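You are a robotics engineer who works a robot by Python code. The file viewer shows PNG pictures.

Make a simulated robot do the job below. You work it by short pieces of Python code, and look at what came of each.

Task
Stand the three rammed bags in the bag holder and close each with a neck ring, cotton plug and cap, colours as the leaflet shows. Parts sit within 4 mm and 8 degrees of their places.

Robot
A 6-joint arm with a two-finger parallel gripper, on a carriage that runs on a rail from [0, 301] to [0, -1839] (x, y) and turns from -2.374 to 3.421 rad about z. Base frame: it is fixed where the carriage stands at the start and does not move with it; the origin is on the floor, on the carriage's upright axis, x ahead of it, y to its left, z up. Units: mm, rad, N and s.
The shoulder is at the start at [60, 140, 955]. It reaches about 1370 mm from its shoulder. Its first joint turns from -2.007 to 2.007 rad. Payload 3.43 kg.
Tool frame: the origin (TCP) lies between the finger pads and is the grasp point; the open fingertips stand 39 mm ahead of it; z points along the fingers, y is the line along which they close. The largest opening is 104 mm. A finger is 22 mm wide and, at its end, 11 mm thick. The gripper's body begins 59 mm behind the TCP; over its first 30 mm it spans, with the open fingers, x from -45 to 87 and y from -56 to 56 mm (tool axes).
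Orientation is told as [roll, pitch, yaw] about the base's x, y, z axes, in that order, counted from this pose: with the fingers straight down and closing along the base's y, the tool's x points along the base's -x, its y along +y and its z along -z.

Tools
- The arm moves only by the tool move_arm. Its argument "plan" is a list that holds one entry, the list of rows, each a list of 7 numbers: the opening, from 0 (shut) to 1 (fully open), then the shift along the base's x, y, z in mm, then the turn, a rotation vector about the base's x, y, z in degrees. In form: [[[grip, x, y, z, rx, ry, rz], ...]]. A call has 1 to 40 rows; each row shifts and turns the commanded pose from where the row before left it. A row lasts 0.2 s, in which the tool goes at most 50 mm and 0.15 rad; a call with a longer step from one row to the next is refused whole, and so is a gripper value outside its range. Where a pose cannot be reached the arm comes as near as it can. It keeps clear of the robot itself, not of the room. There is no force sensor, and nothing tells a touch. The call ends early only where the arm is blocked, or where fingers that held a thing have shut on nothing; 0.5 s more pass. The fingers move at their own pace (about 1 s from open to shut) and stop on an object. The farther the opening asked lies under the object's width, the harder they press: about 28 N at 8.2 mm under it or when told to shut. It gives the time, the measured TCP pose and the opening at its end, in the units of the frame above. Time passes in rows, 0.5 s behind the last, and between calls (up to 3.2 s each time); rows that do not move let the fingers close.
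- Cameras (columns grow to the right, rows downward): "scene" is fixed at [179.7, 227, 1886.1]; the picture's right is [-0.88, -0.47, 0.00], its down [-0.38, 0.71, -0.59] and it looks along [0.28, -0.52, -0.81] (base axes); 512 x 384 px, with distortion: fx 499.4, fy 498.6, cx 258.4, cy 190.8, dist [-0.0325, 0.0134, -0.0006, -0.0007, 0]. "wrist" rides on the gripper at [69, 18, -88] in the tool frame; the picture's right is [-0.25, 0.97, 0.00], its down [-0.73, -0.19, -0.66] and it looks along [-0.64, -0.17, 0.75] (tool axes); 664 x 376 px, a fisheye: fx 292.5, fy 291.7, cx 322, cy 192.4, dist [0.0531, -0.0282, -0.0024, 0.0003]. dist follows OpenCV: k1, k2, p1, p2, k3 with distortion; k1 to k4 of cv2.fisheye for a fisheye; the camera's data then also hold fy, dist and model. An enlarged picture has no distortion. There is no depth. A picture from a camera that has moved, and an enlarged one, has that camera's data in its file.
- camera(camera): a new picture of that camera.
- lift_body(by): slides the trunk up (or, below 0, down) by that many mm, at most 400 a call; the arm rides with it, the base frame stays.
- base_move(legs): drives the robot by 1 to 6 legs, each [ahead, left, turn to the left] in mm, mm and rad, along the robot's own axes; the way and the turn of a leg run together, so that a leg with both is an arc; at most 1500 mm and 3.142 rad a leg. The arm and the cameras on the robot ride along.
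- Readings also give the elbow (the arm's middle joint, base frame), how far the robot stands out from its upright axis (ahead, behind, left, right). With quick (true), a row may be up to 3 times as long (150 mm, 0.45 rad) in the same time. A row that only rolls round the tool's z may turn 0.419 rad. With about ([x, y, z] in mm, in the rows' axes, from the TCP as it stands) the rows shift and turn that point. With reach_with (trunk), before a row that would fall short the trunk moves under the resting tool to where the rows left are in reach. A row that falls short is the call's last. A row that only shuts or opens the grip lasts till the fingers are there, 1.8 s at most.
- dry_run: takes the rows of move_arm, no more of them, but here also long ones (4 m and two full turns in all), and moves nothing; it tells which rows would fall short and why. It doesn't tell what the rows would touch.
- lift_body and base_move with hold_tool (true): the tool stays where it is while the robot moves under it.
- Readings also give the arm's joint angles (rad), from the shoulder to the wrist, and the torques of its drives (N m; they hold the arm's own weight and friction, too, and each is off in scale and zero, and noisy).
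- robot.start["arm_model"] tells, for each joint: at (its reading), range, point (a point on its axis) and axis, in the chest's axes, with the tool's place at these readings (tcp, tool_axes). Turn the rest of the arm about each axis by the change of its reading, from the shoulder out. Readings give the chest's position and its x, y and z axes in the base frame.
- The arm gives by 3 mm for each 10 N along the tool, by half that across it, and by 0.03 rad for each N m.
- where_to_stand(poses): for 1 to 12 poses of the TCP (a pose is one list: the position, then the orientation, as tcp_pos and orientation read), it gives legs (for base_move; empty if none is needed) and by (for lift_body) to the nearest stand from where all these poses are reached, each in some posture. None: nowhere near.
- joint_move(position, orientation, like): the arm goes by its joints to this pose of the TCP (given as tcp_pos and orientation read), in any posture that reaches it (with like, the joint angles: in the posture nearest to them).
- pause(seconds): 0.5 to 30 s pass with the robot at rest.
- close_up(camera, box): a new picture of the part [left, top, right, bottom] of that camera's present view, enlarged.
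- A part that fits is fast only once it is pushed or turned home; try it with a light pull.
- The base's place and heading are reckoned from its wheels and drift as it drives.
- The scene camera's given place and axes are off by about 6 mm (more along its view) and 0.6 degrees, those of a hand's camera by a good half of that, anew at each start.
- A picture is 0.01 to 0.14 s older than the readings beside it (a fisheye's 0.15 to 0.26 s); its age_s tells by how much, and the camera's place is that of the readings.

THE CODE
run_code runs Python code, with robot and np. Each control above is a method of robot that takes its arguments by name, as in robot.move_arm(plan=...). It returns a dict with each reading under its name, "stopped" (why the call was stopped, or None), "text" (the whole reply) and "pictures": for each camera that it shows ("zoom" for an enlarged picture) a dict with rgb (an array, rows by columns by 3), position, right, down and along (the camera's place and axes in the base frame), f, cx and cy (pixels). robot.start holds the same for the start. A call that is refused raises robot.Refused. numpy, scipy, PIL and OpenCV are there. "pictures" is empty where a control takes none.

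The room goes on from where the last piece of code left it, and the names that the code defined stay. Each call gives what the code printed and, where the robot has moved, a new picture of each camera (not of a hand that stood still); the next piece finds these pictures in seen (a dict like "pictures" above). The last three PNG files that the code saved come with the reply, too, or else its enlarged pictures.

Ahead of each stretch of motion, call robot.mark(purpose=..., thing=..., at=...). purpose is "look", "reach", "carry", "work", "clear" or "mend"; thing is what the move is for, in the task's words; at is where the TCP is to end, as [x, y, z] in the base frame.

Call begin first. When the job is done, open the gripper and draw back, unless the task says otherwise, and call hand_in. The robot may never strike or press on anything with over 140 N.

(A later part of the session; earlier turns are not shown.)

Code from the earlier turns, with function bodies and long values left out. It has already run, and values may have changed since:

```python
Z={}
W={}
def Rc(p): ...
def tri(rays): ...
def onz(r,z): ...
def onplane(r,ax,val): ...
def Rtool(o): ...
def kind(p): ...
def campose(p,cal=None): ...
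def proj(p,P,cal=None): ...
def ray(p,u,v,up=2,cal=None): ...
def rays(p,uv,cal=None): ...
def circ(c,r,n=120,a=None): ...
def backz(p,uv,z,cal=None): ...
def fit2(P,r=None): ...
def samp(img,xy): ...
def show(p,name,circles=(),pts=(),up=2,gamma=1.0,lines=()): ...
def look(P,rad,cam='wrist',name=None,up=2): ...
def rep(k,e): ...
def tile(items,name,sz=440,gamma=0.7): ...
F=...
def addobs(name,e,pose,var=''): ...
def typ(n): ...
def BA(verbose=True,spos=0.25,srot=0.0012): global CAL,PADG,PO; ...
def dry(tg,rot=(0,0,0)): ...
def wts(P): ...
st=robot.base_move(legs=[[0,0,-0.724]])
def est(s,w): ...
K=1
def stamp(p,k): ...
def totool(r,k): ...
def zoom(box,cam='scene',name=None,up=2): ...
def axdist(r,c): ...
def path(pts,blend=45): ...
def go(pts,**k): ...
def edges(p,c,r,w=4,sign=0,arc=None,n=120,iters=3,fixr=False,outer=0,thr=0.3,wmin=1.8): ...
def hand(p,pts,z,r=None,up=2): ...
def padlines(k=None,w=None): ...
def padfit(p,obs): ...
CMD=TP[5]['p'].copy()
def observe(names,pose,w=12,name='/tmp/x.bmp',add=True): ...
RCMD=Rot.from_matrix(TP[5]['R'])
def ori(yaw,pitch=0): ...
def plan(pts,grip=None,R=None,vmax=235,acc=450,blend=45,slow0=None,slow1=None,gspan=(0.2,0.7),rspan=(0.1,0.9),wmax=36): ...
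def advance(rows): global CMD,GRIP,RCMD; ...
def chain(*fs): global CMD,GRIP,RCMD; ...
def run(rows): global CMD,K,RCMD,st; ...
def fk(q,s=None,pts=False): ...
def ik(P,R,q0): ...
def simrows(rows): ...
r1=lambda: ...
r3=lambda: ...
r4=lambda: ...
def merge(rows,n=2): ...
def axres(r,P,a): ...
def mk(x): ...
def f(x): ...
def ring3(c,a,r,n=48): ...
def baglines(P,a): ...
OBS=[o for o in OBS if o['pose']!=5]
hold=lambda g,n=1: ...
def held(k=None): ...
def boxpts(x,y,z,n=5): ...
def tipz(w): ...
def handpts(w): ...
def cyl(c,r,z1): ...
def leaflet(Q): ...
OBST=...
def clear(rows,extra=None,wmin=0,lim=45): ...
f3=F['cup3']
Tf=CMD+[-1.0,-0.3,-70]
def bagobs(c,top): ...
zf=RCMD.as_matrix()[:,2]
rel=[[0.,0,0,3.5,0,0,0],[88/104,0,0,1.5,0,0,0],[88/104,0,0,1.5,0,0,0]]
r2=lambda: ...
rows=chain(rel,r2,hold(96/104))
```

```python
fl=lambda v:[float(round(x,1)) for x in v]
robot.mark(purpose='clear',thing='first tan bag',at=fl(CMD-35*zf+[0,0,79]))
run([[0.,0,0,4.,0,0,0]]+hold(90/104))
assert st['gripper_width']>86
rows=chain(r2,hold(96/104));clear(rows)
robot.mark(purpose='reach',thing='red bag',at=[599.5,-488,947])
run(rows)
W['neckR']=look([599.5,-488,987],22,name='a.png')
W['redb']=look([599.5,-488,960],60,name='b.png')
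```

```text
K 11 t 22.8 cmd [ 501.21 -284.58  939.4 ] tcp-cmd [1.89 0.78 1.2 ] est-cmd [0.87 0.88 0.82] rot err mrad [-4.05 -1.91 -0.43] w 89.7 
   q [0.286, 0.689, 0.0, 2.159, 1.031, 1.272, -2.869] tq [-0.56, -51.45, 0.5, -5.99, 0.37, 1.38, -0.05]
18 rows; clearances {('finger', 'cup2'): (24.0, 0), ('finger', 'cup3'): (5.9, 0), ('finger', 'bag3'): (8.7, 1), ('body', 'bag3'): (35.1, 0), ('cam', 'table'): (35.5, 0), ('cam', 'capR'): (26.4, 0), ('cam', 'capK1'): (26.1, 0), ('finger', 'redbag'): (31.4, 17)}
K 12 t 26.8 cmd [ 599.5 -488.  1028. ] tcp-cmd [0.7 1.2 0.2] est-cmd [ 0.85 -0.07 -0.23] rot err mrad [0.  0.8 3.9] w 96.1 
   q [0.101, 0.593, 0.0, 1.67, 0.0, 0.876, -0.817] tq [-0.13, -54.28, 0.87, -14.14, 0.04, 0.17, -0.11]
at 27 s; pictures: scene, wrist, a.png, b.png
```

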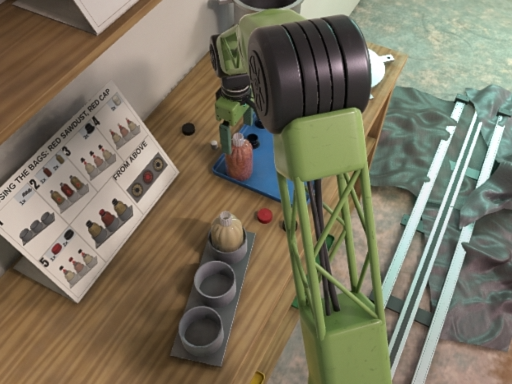

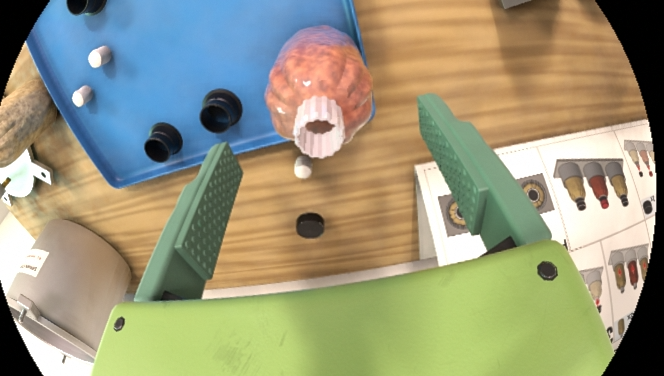

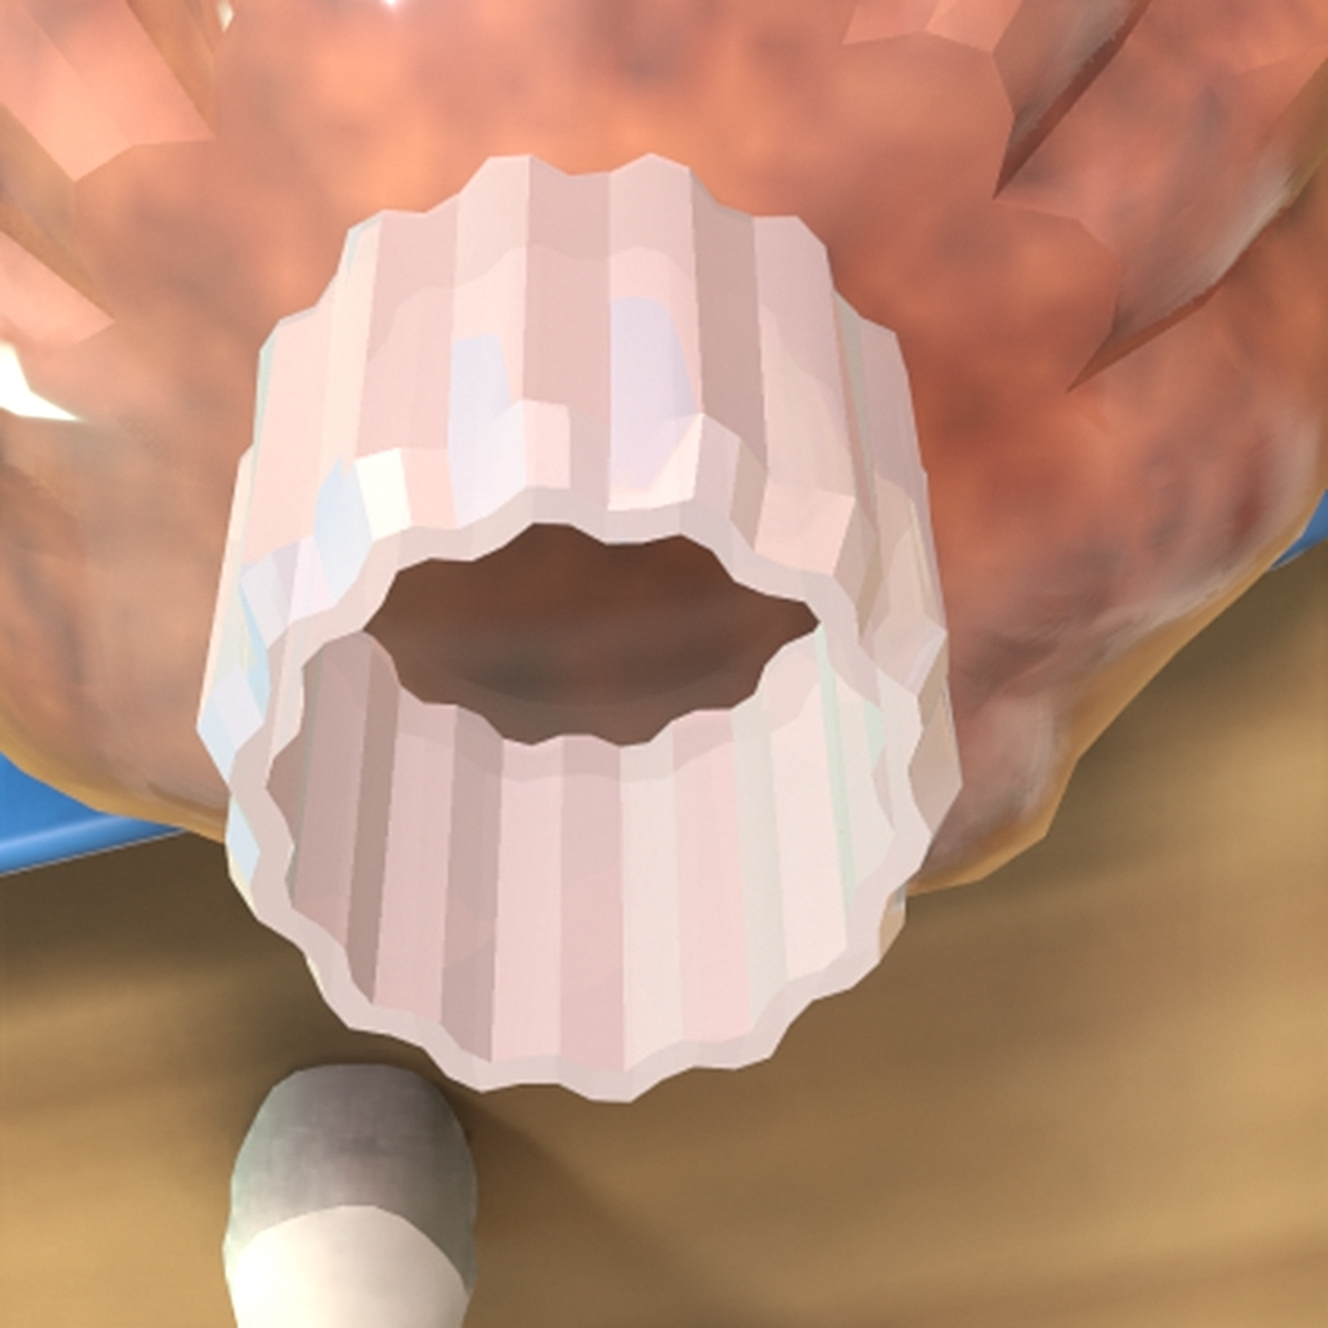

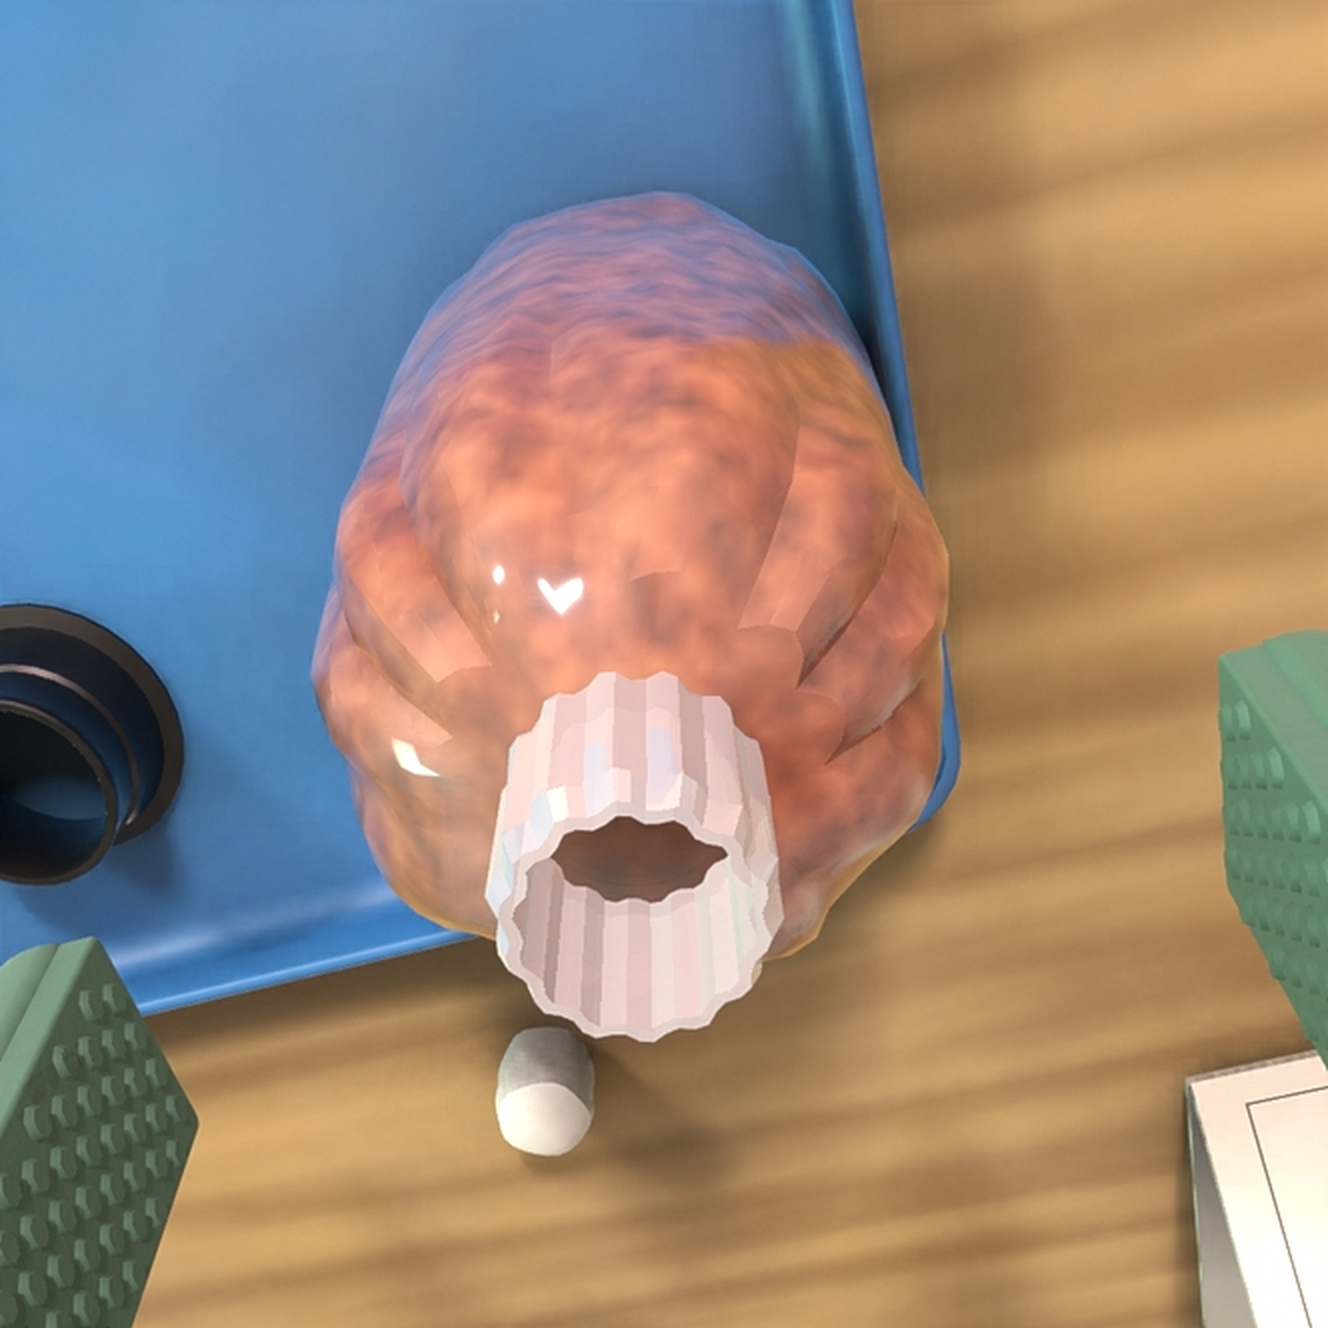

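```python
observe(['ringA','ringB','capK2'],K,w=16,name='a.png')
BA(True,0.6,0.001)
rp=[(548,487),(705,505),(825,583),(918,703),(928,855),(870,975),(762,1062),(618,1102),(478,1090),(350,1025),(255,910),(232,780),(285,635),(385,532)]
for z in (988,990,992):rep('neckR',hand(W['neckR'],rp,z))
e=hand(W['neckR'],rp,990);u=(proj(W['neckR'],e['c'])[0]+.5)*2-.5
print(tri([ray(Z['red'],457,267),ray(W['bags'],391,794),ray(W['neckR'],*u)]))
W['ringA12']=look(np.array(F['ringA'][:3])-[0,0,12],30,name='b.png')
PL={'plugA':[511.7,-692,872],'plugB':[537.5,-743.4,872],'plugC':list(onz(ray(Z['red'],192,336),869))}
for k in PL:W[k+'12']=look(np.array(PL[k])-[0,0,10],22)
tile([(W[k+'12'],[(PL[k],9)],[]) for k in PL],'c.png',gamma=1.3);print(PL)
```

```text
ringA@12 [ 617.05 -595.42  877.32] r 15.76 rms 0.04 n 65
ringB@12 [ 628.88 -675.96  877.32] r 15.72 rms 0.04 n 67
capK2@12 [ 801.07 -556.3   862.6 ] r 18.79 rms 0.13 n 55
   capK2 12 rms 0.36 mean 0.17
scene [ 0.89 -1.38 -5.5   2.63 10.67  0.35] wrist [-0.96  0.14 -1.95  5.71  0.04  8.44] +- [0.18 0.42 1.11 0.87 1.   1.08] pad [ 10.5  -29.87  38.64   0.29]
{'cap': 18.34, 'cup': 44.51, 'ring': 15.81, 'ringin': 14.24}
capK1 [ 408.46 -399.4   861.67   18.34] +- [0.57 0.62] 1.19
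capK2 [ 802.93 -557.07  861.67   18.34] +- [0.77 0.77] 1.19
capR [ 475.68 -394.65  861.67   18.34] +- [0.57 0.59] 1.19
cup1 [451.89 -59.02 909.64  44.51] +- [0.59 0.47] 1.18
cup2 [ 480.91 -165.24  909.64   44.51] +- [0.56 0.49] 1.18
cup3 [ 509.72 -271.39  909.64   44.51] +- [0.55 0.54] 1.18
ringA [ 617.4  -595.92  876.36   15.81] +- [0.68 0.73] 1.2
ringB [ 629.32 -676.98  876.36   15.81] +- [0.73 0.82] 1.2
ringC [ 448.21 -679.    876.36   15.81] +- [0.69 0.84] 1.2
pose 0 [ 0.02 -0.52 -0.14  0.36  0.49 -0.1 ]
pose 1 [ 0.39 -0.05  0.61  0.72  0.36  1.4 ]
pose 2 [-0.06  0.53  1.03 -0.2  -0.13 -1.56]
pose 3 [ 0.06  0.1  -0.5   0.09 -0.09  0.02]
pose 12 [ 0.22 -0.1  -0.57 -0.86 -0.45  0.15]
neckR [ 602.75 -490.74  988.  ] r 12.26 rms 0.10 n 14
neckR [ 601.62 -490.43  990.  ] r 12.07 rms 0.10 n 14
neckR [ 600.5  -490.13  992.  ] r 11.88 rms 0.10 n 14
(array([ 600.52, -489.87,  991.96]), array([0.47, 0.34, 0.25]))
{'plugA': [511.7, -692, 872], 'plugB': [537.5, -743.4, 872], 'plugC': [np.float64(705.1947922698957), np.float64(-535.8125743171529), np.float64(869.0)]}
at 27 s; pictures: a.png, b.png, c.png
```

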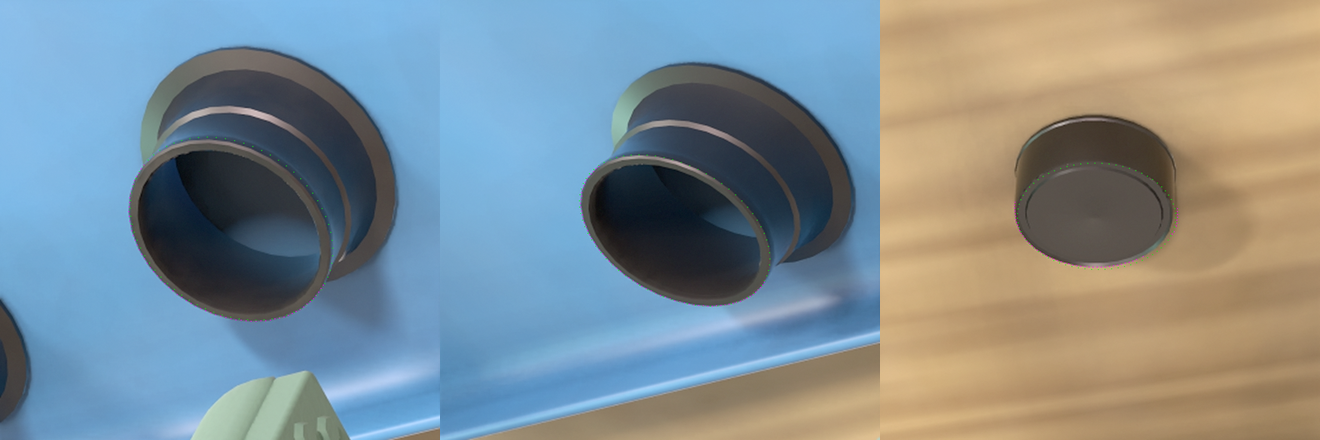

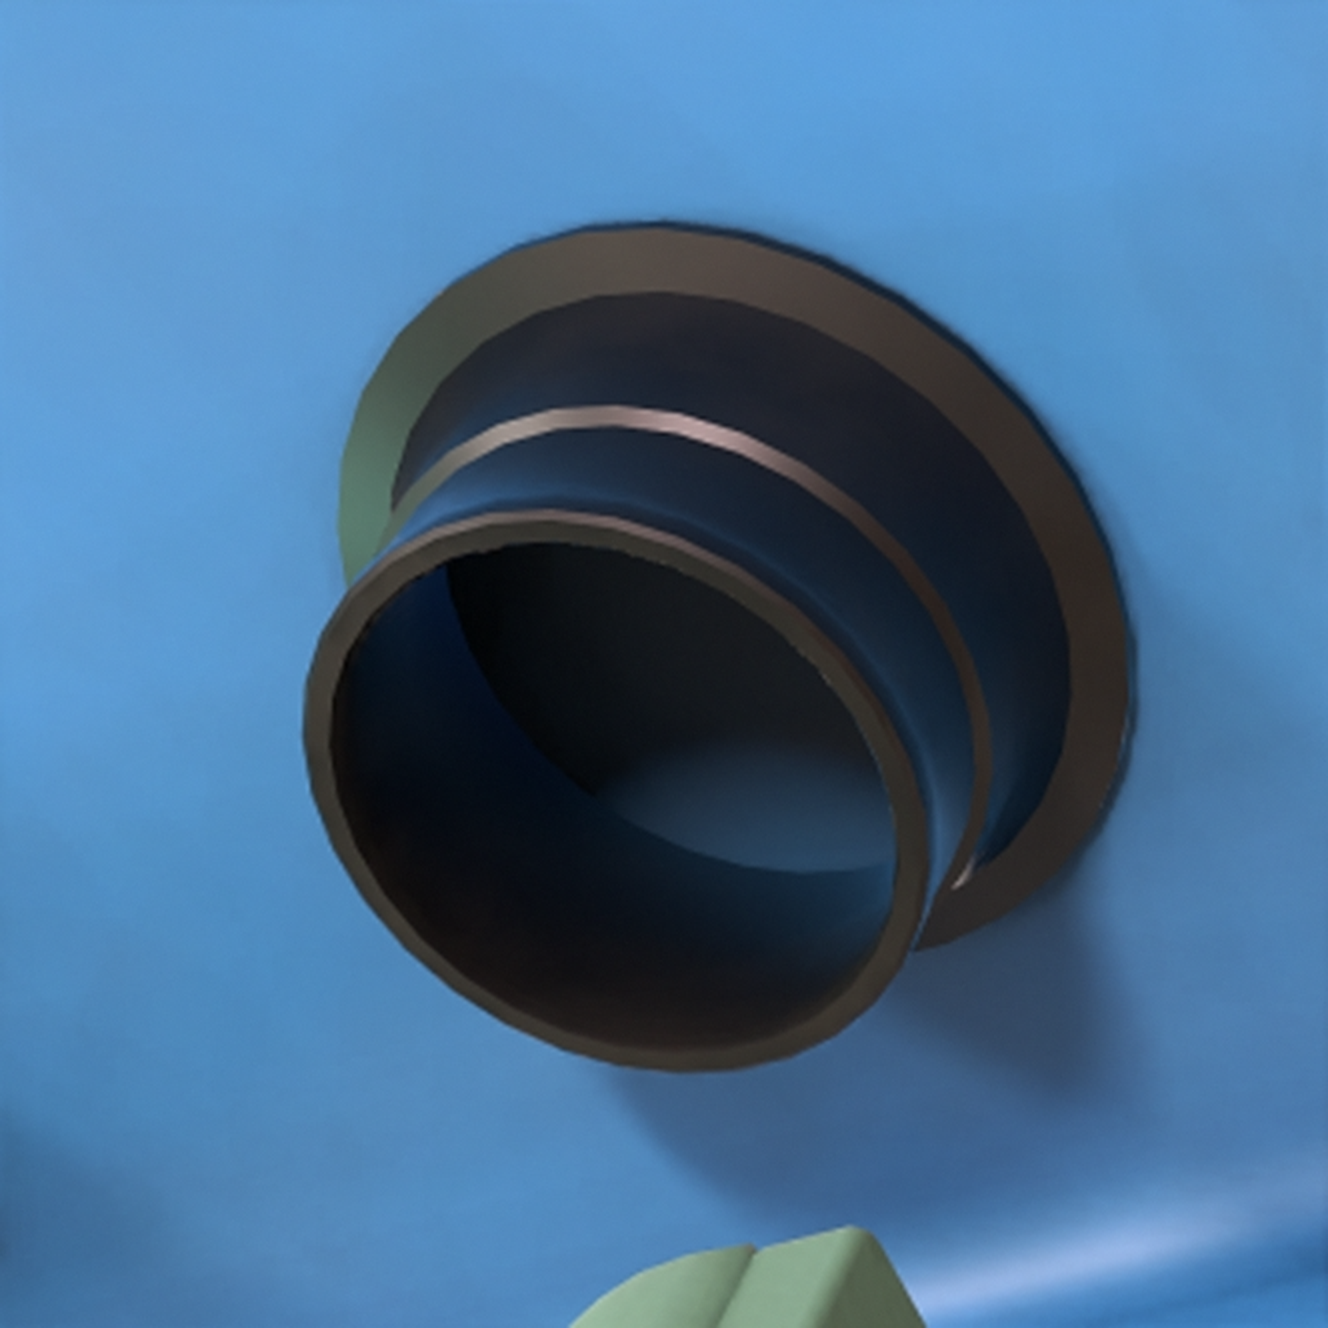

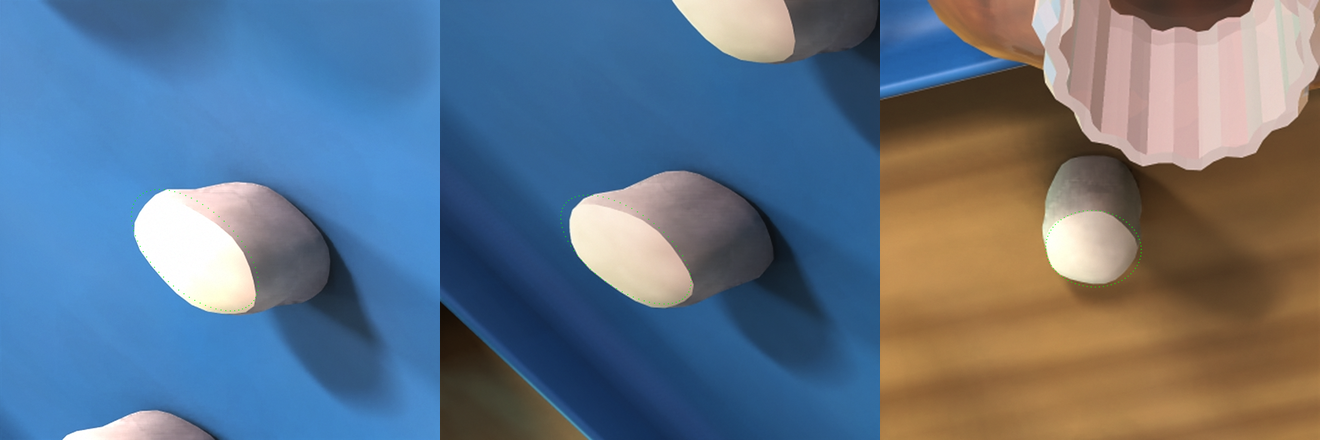

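```python
OBS=[o for o in OBS if not(o['name']=='capK2' and o['pose']==12)];BA(False,0.6,0.001)
robot.mark(purpose='reach',thing='red bag',at=[601,-490,944])
run(plan([[600.8,-490,1005],[600.8,-490,944]],grip=86/104,vmax=130,acc=350,gspan=(0.4,0.95))+hold(86/104)+hold(0,2))
W['r0']=zoom([220,20,440,300],'wrist')
robot.mark(purpose='carry',thing='red bag',at=[481,-165,952])
run(plan([CMD+[0,0,14]],vmax=50,acc=150)+hold(0))
W['r1']=zoom([220,20,440,300],'wrist')
tile([(W['r0'],[],[]),(W['r1'],[],[])],'a.png',sz=664,gamma=1.2)
```

```text
K 13 t 29.2 cmd [ 600.8 -490.   944. ] tcp-cmd [-0.6  0.2  1.4] est-cmd [1.44 0.19 1.68] rot err mrad [-2.77 -0.23  3.33] w 72.7 
   q [0.101, 0.67, 0.0, 1.728, -0.002, 0.742, -0.817] tq [-0.24, -56.16, 0.9, -12.59, 0.11, 0.09, -0.19]
K 14 t 30.4 cmd [ 600.8 -490.   958. ] tcp-cmd [-0.6  0.1  0. ] est-cmd [-0.13 -0.16  0.6 ] rot err mrad [-0.17  0.16  2.94] w 72.7 
   q [0.103, 0.656, 0.0, 1.721, 0.0, 0.764, -0.819] tq [-0.16, -58.32, 0.83, -13.97, -0.08, 0.22, -0.09]
at 30 s; pictures: scene, wrist, a.png
```

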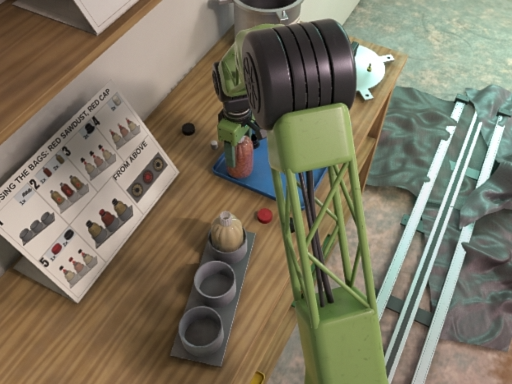

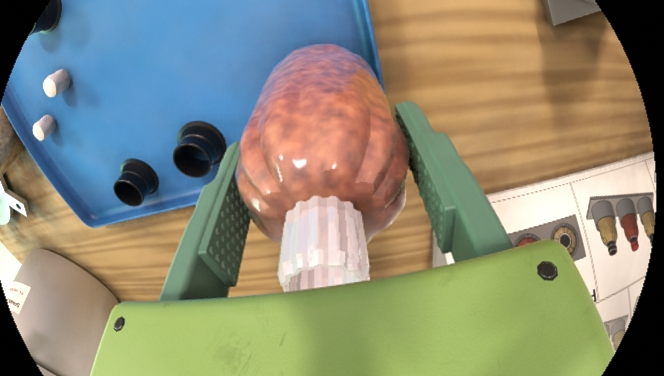

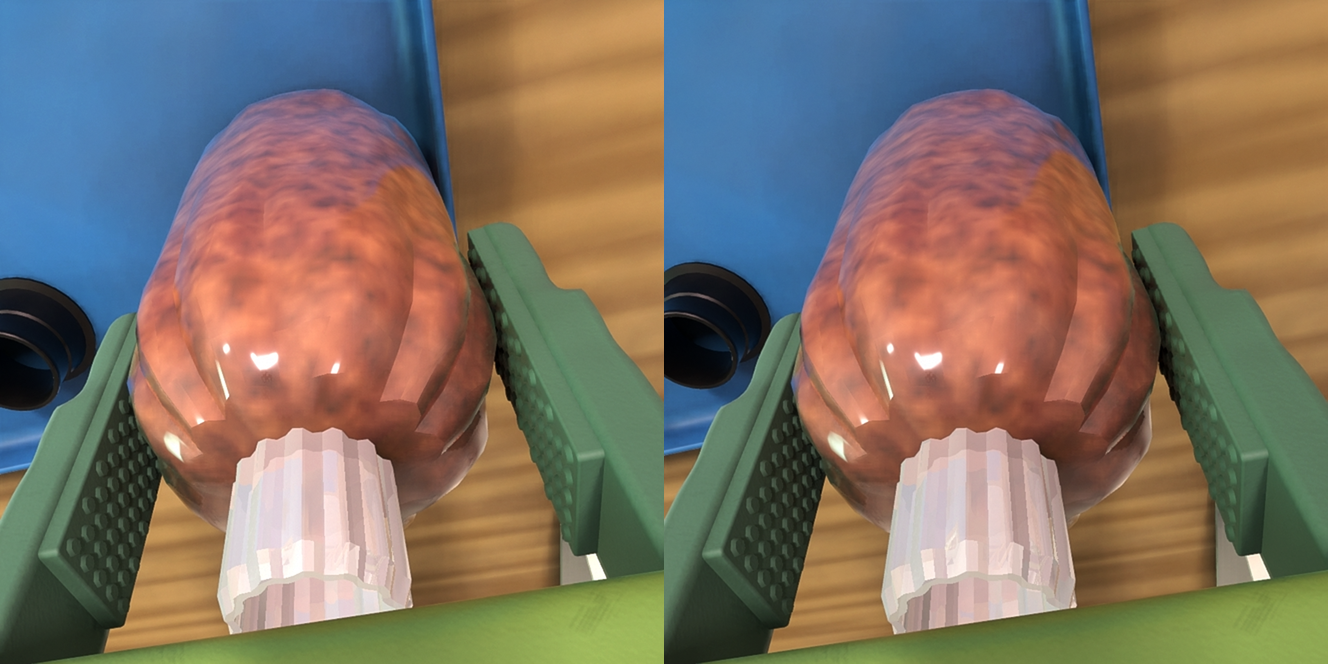

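```python
del OBST['redbag']
bp=np.array([0,0,94.]);ba=np.array([0,0,-1.])
bagpts=np.vstack([ring3(bp+ba*h,ba,r,24) for h,r in [(0,0),(0,34),(6,36.5),(40,36.5),(85,36.5),(110,28),(140,13)]])
c2=F['cup2']
rows=plan([[600.8,-490,1032],[622,-190,1034],[c2[0],c2[1],1032],[c2[0],c2[1],1015]],blend=[60,110,25],vmax=190,acc=300)+hold(0)
clear(rows,bagpts,72.7);print(robot.dry_run(plan=[rows])['text'])
```

```text
18 rows; clearances {('held', 'table'): (16.9, 0), ('held', 'bag3'): (27.0, 13), ('held', 'cup3'): (32.6, 17), ('held', 'cup2'): (10.0, 16), ('finger', 'bag3'): (32.3, 16), ('held', 'cup1'): (33.6, 17)}
every row is in reach
at 30 s; pictures: scene, wrist
```

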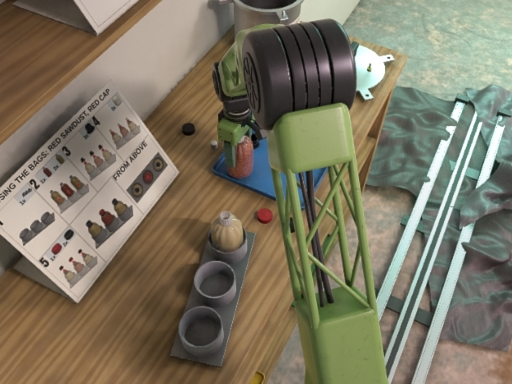

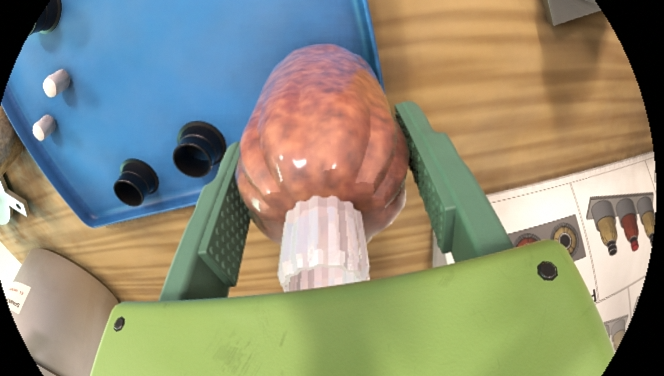

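```python
run(rows)
def baglines(P,a): return [ring3(P+a*h,a,r) for h,r in [(4,33),(11,35.7),(116,13),(139.5,12)]]
W['r2']=zoom([220,10,440,300],'wrist');show(W['r2'],'a.png',lines=baglines(*held()),circles=[(c2[:3],c2[3])])
p=look(c2[:3],60);e=edges(p,c2[:3],c2[3],w=10,sign=-1,arc=[-70,70],fixr=True,iters=4);rep('cup2',e);print(np.array(c2),held())
Z['r2']=look([481,-165,950],100,'scene');show(Z['r2'],'b.png',lines=baglines(*held()),circles=[(c2[:3],c2[3])])
```

```text
K 15 t 34.2 cmd [ 480.96 -165.22 1015.  ] tcp-cmd [-0.96  0.12  1.8 ] est-cmd [-0.04 -0.34  1.89] rot err mrad [0.17 0.38 3.94] w 72.7 
   q [-0.166, 0.284, 0.0, 2.328, -0.002, 0.527, -0.552] tq [-0.29, -33.53, 0.39, -10.78, 0.12, 0.25, -0.1]
cup2 [ 480.1  -165.38  909.6 ] r 44.51 rms 0.11 n 24
[ 480.96 -165.22  909.6    44.51] (array([ 480.88, -165.54,  922.89]), array([ 0., -0.,  1.]))
at 34 s; pictures: scene, wrist, a.png, b.png
```

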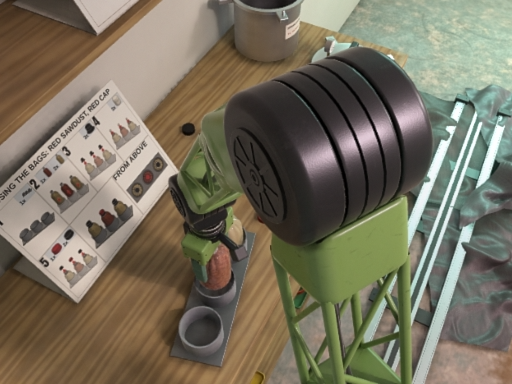

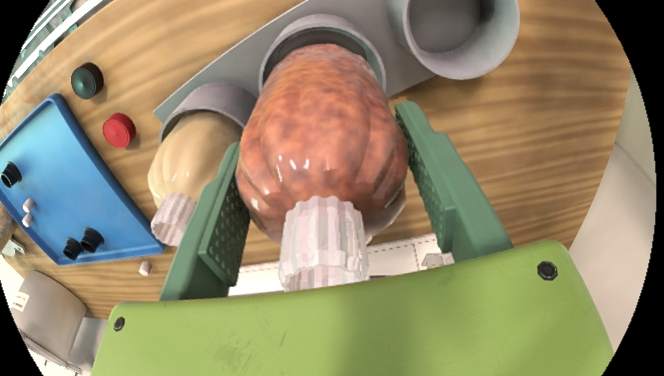

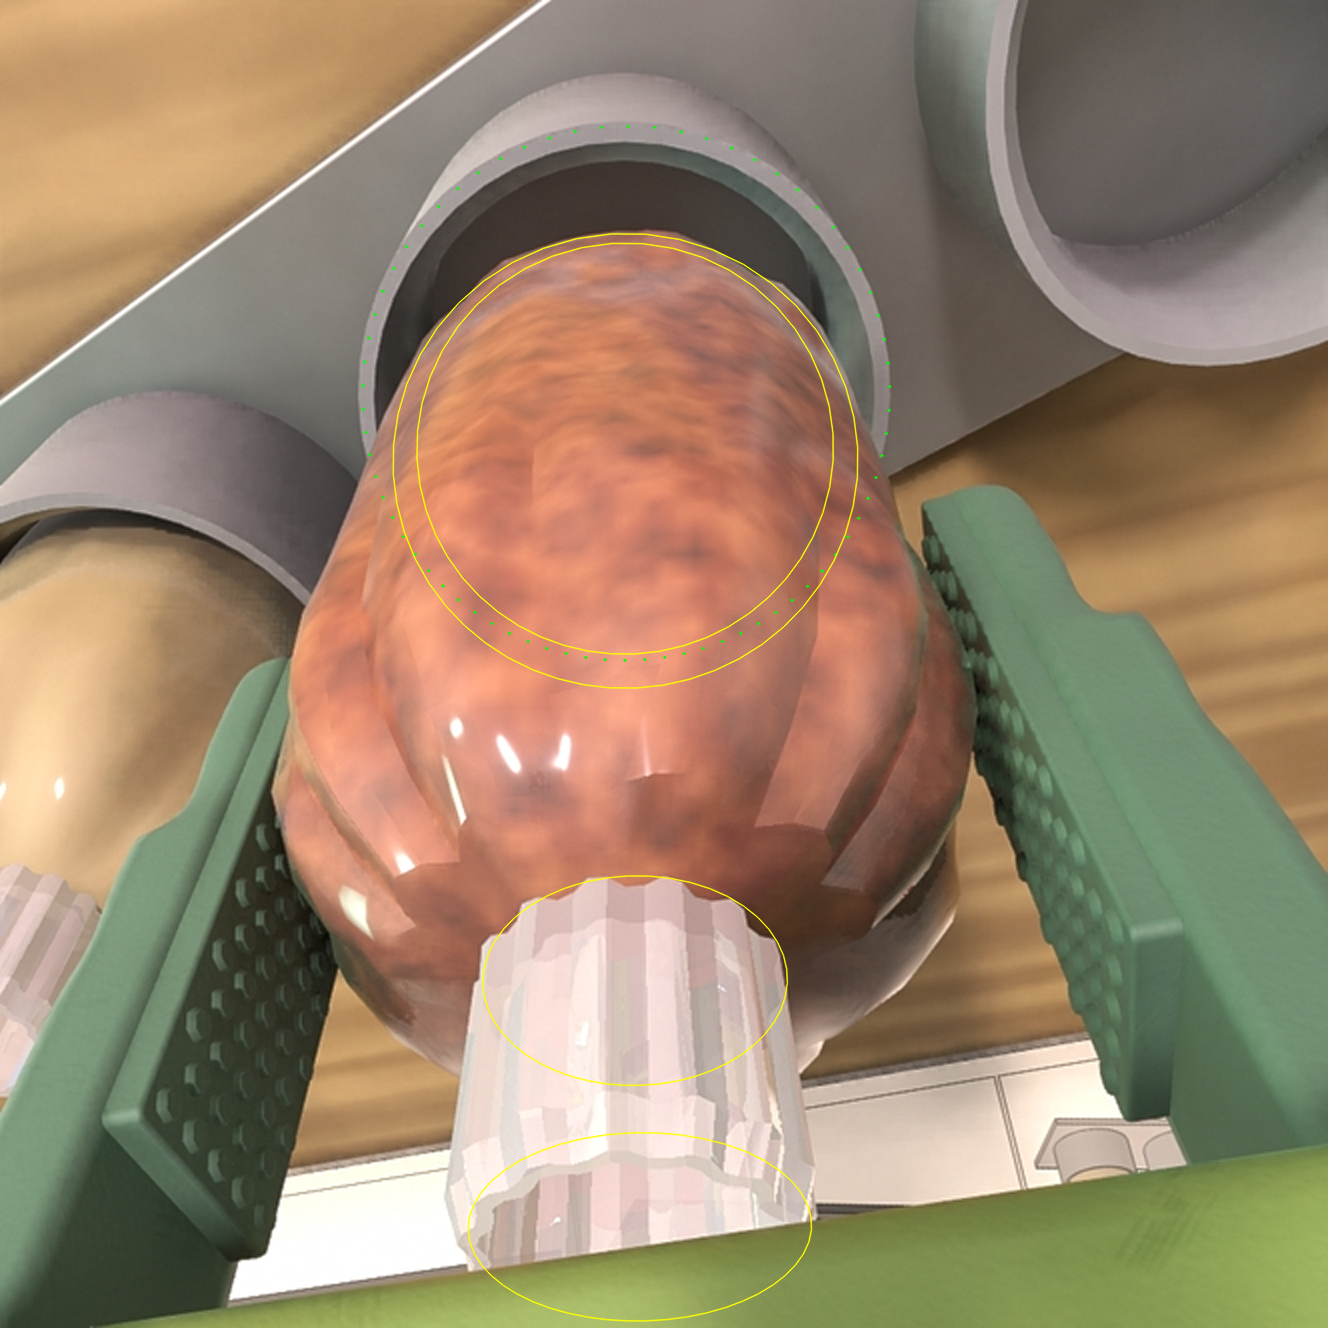

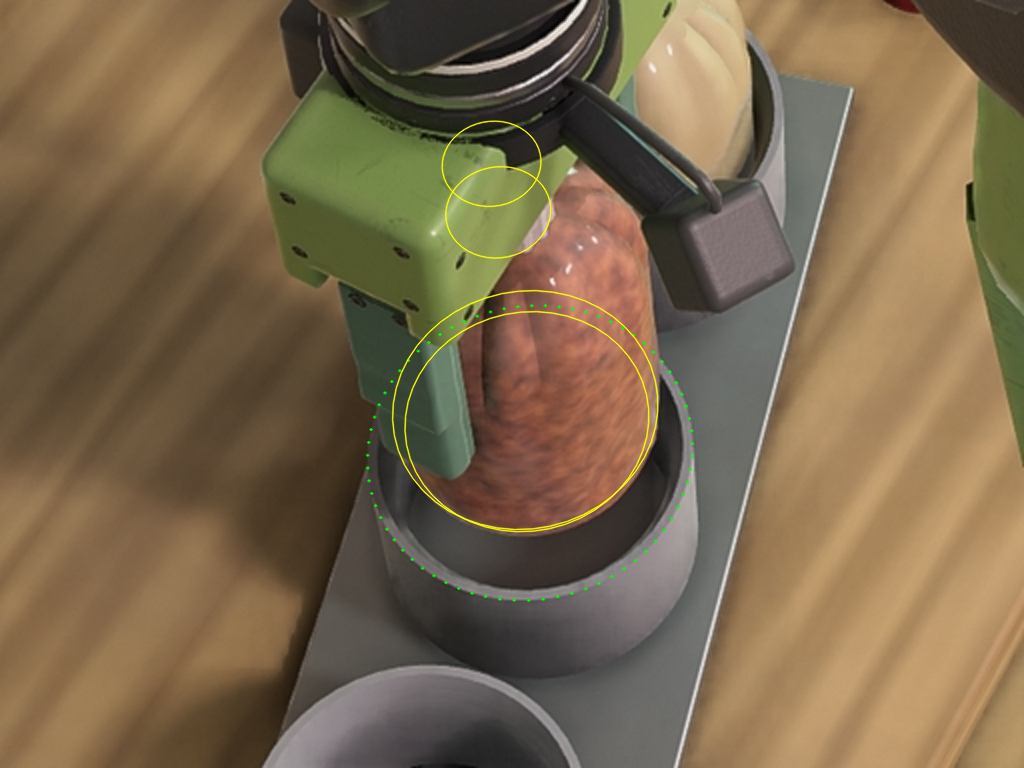

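```python
observe(['capR','capK1'],K,w=14)
p=look(F['cup1'][:3],60,'scene');rep('cup1 scene',edges(p,F['cup1'][:3],F['cup1'][3],w=6,sign=-1));print(np.array(F['cup1']))
run(plan([CMD+[-0.7,-0.3,-10],[CMD[0]-.7,CMD[1]-.3,950.5]],vmax=90,acc=250,slow1=(8,30))+hold(0))
W['r3']=zoom([220,10,440,300],'wrist');show(W['r3'],'a.png',lines=baglines(*held()),circles=[(c2[:3],c2[3])],up=1)
```

```text
capR@15 [ 475.36 -396.21  861.63] r 18.37 rms 0.04 n 66
capK1@15 [ 407.67 -400.98  861.63] r 18.41 rms 0.05 n 64
cup1 scene [451.89 -58.98 909.6 ] r 44.55 rms 0.06 n 102
[451.96 -58.99 909.6   44.51]
K 16 t 36.1 cmd [ 480.26 -165.52  950.5 ] tcp-cmd [0.54 0.02 0.9 ] est-cmd [1.05 0.42 0.6 ] rot err mrad [-0.46  1.55  3.6 ] w 72.7 
   q [-0.168, 0.382, 0.0, 2.389, -0.002, 0.37, -0.548] tq [-0.52, -36.37, 0.37, -8.14, 0.08, 0.0, -0.22]
at 36 s; pictures: scene, wrist, a.png
```

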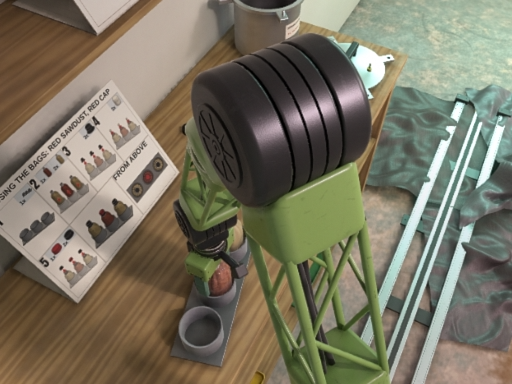

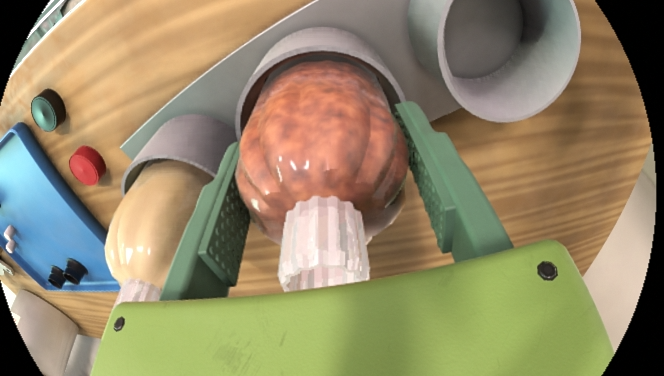

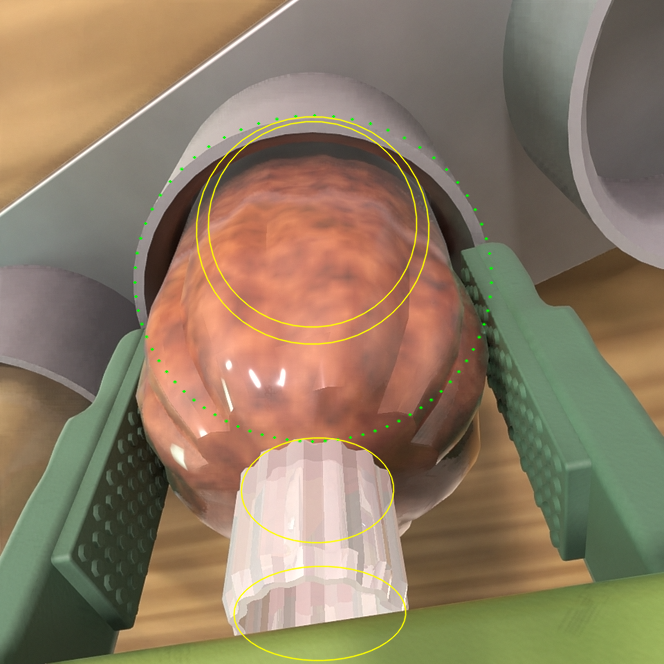

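```python
OBST['bag2']=bagobs(F['cup2'],999)
t2=onz(ray(Z['tan2'],538,129),987);print(t2)
robot.mark(purpose='clear',thing='red bag',at=[480,-165,1060])
run(hold(87/104));assert st['gripper_width']>84
rows=plan([[CMD[0],CMD[1],1072],[t2[0],t2[1],1066],[t2[0],t2[1],1025]],grip=96/104,blend=[45,45])+hold(96/104)
clear(rows);d=robot.dry_run(plan=[rows])['text'];print(d);assert 'every row' in d
robot.mark(purpose='reach',thing='second tan bag',at=fl([t2[0],t2[1],941]))
run(rows)
W['neckT']=look([t2[0],t2[1],984],22,name='a.png')
W['tanb']=look([t2[0],t2[1]-30,930],130,name='b.png')
```

```text
[ 511.01 -839.64  987.  ]
K 17 t 36.6 cmd [ 480.26 -165.52  950.5 ] tcp-cmd [-0.26  0.12 -0.9 ] est-cmd [ 0.59  0.43 -1.06] rot err mrad [-1.71  0.77  3.9 ] w 86.9 
   q [-0.168, 0.384, 0.0, 2.391, -0.002, 0.365, -0.548] tq [-0.52, -35.53, 0.69, -7.95, -0.02, 0.25, -0.04]
22 rows; clearances {('finger', 'cup1'): (12.6, 0), ('finger', 'cup2'): (6.7, 0), ('finger', 'cup3'): (11.6, 0), ('finger', 'bag3'): (14.2, 0), ('finger', 'bag2'): (7.2, 0), ('body', 'bag3'): (35.9, 0), ('body', 'bag2'): (13.4, 0), ('finger', 'tan2'): (30.6, 20)}
every row is in reach
K 18 t 41.4 cmd [ 511.01 -839.64 1025.  ] tcp-cmd [-1.91 -1.26 -1.3 ] est-cmd [-1.25 -0.93 -1.88] rot err mrad [ 0.43 -0.78  3.36] w 94.6 
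   q [0.398, 0.962, 0.0, 0.869, 0.002, 1.311, -1.117] tq [-0.56, -72.68, 0.8, -16.18, -0.06, 0.15, -0.09]
at 41 s; pictures: scene, wrist, a.png, b.png
```

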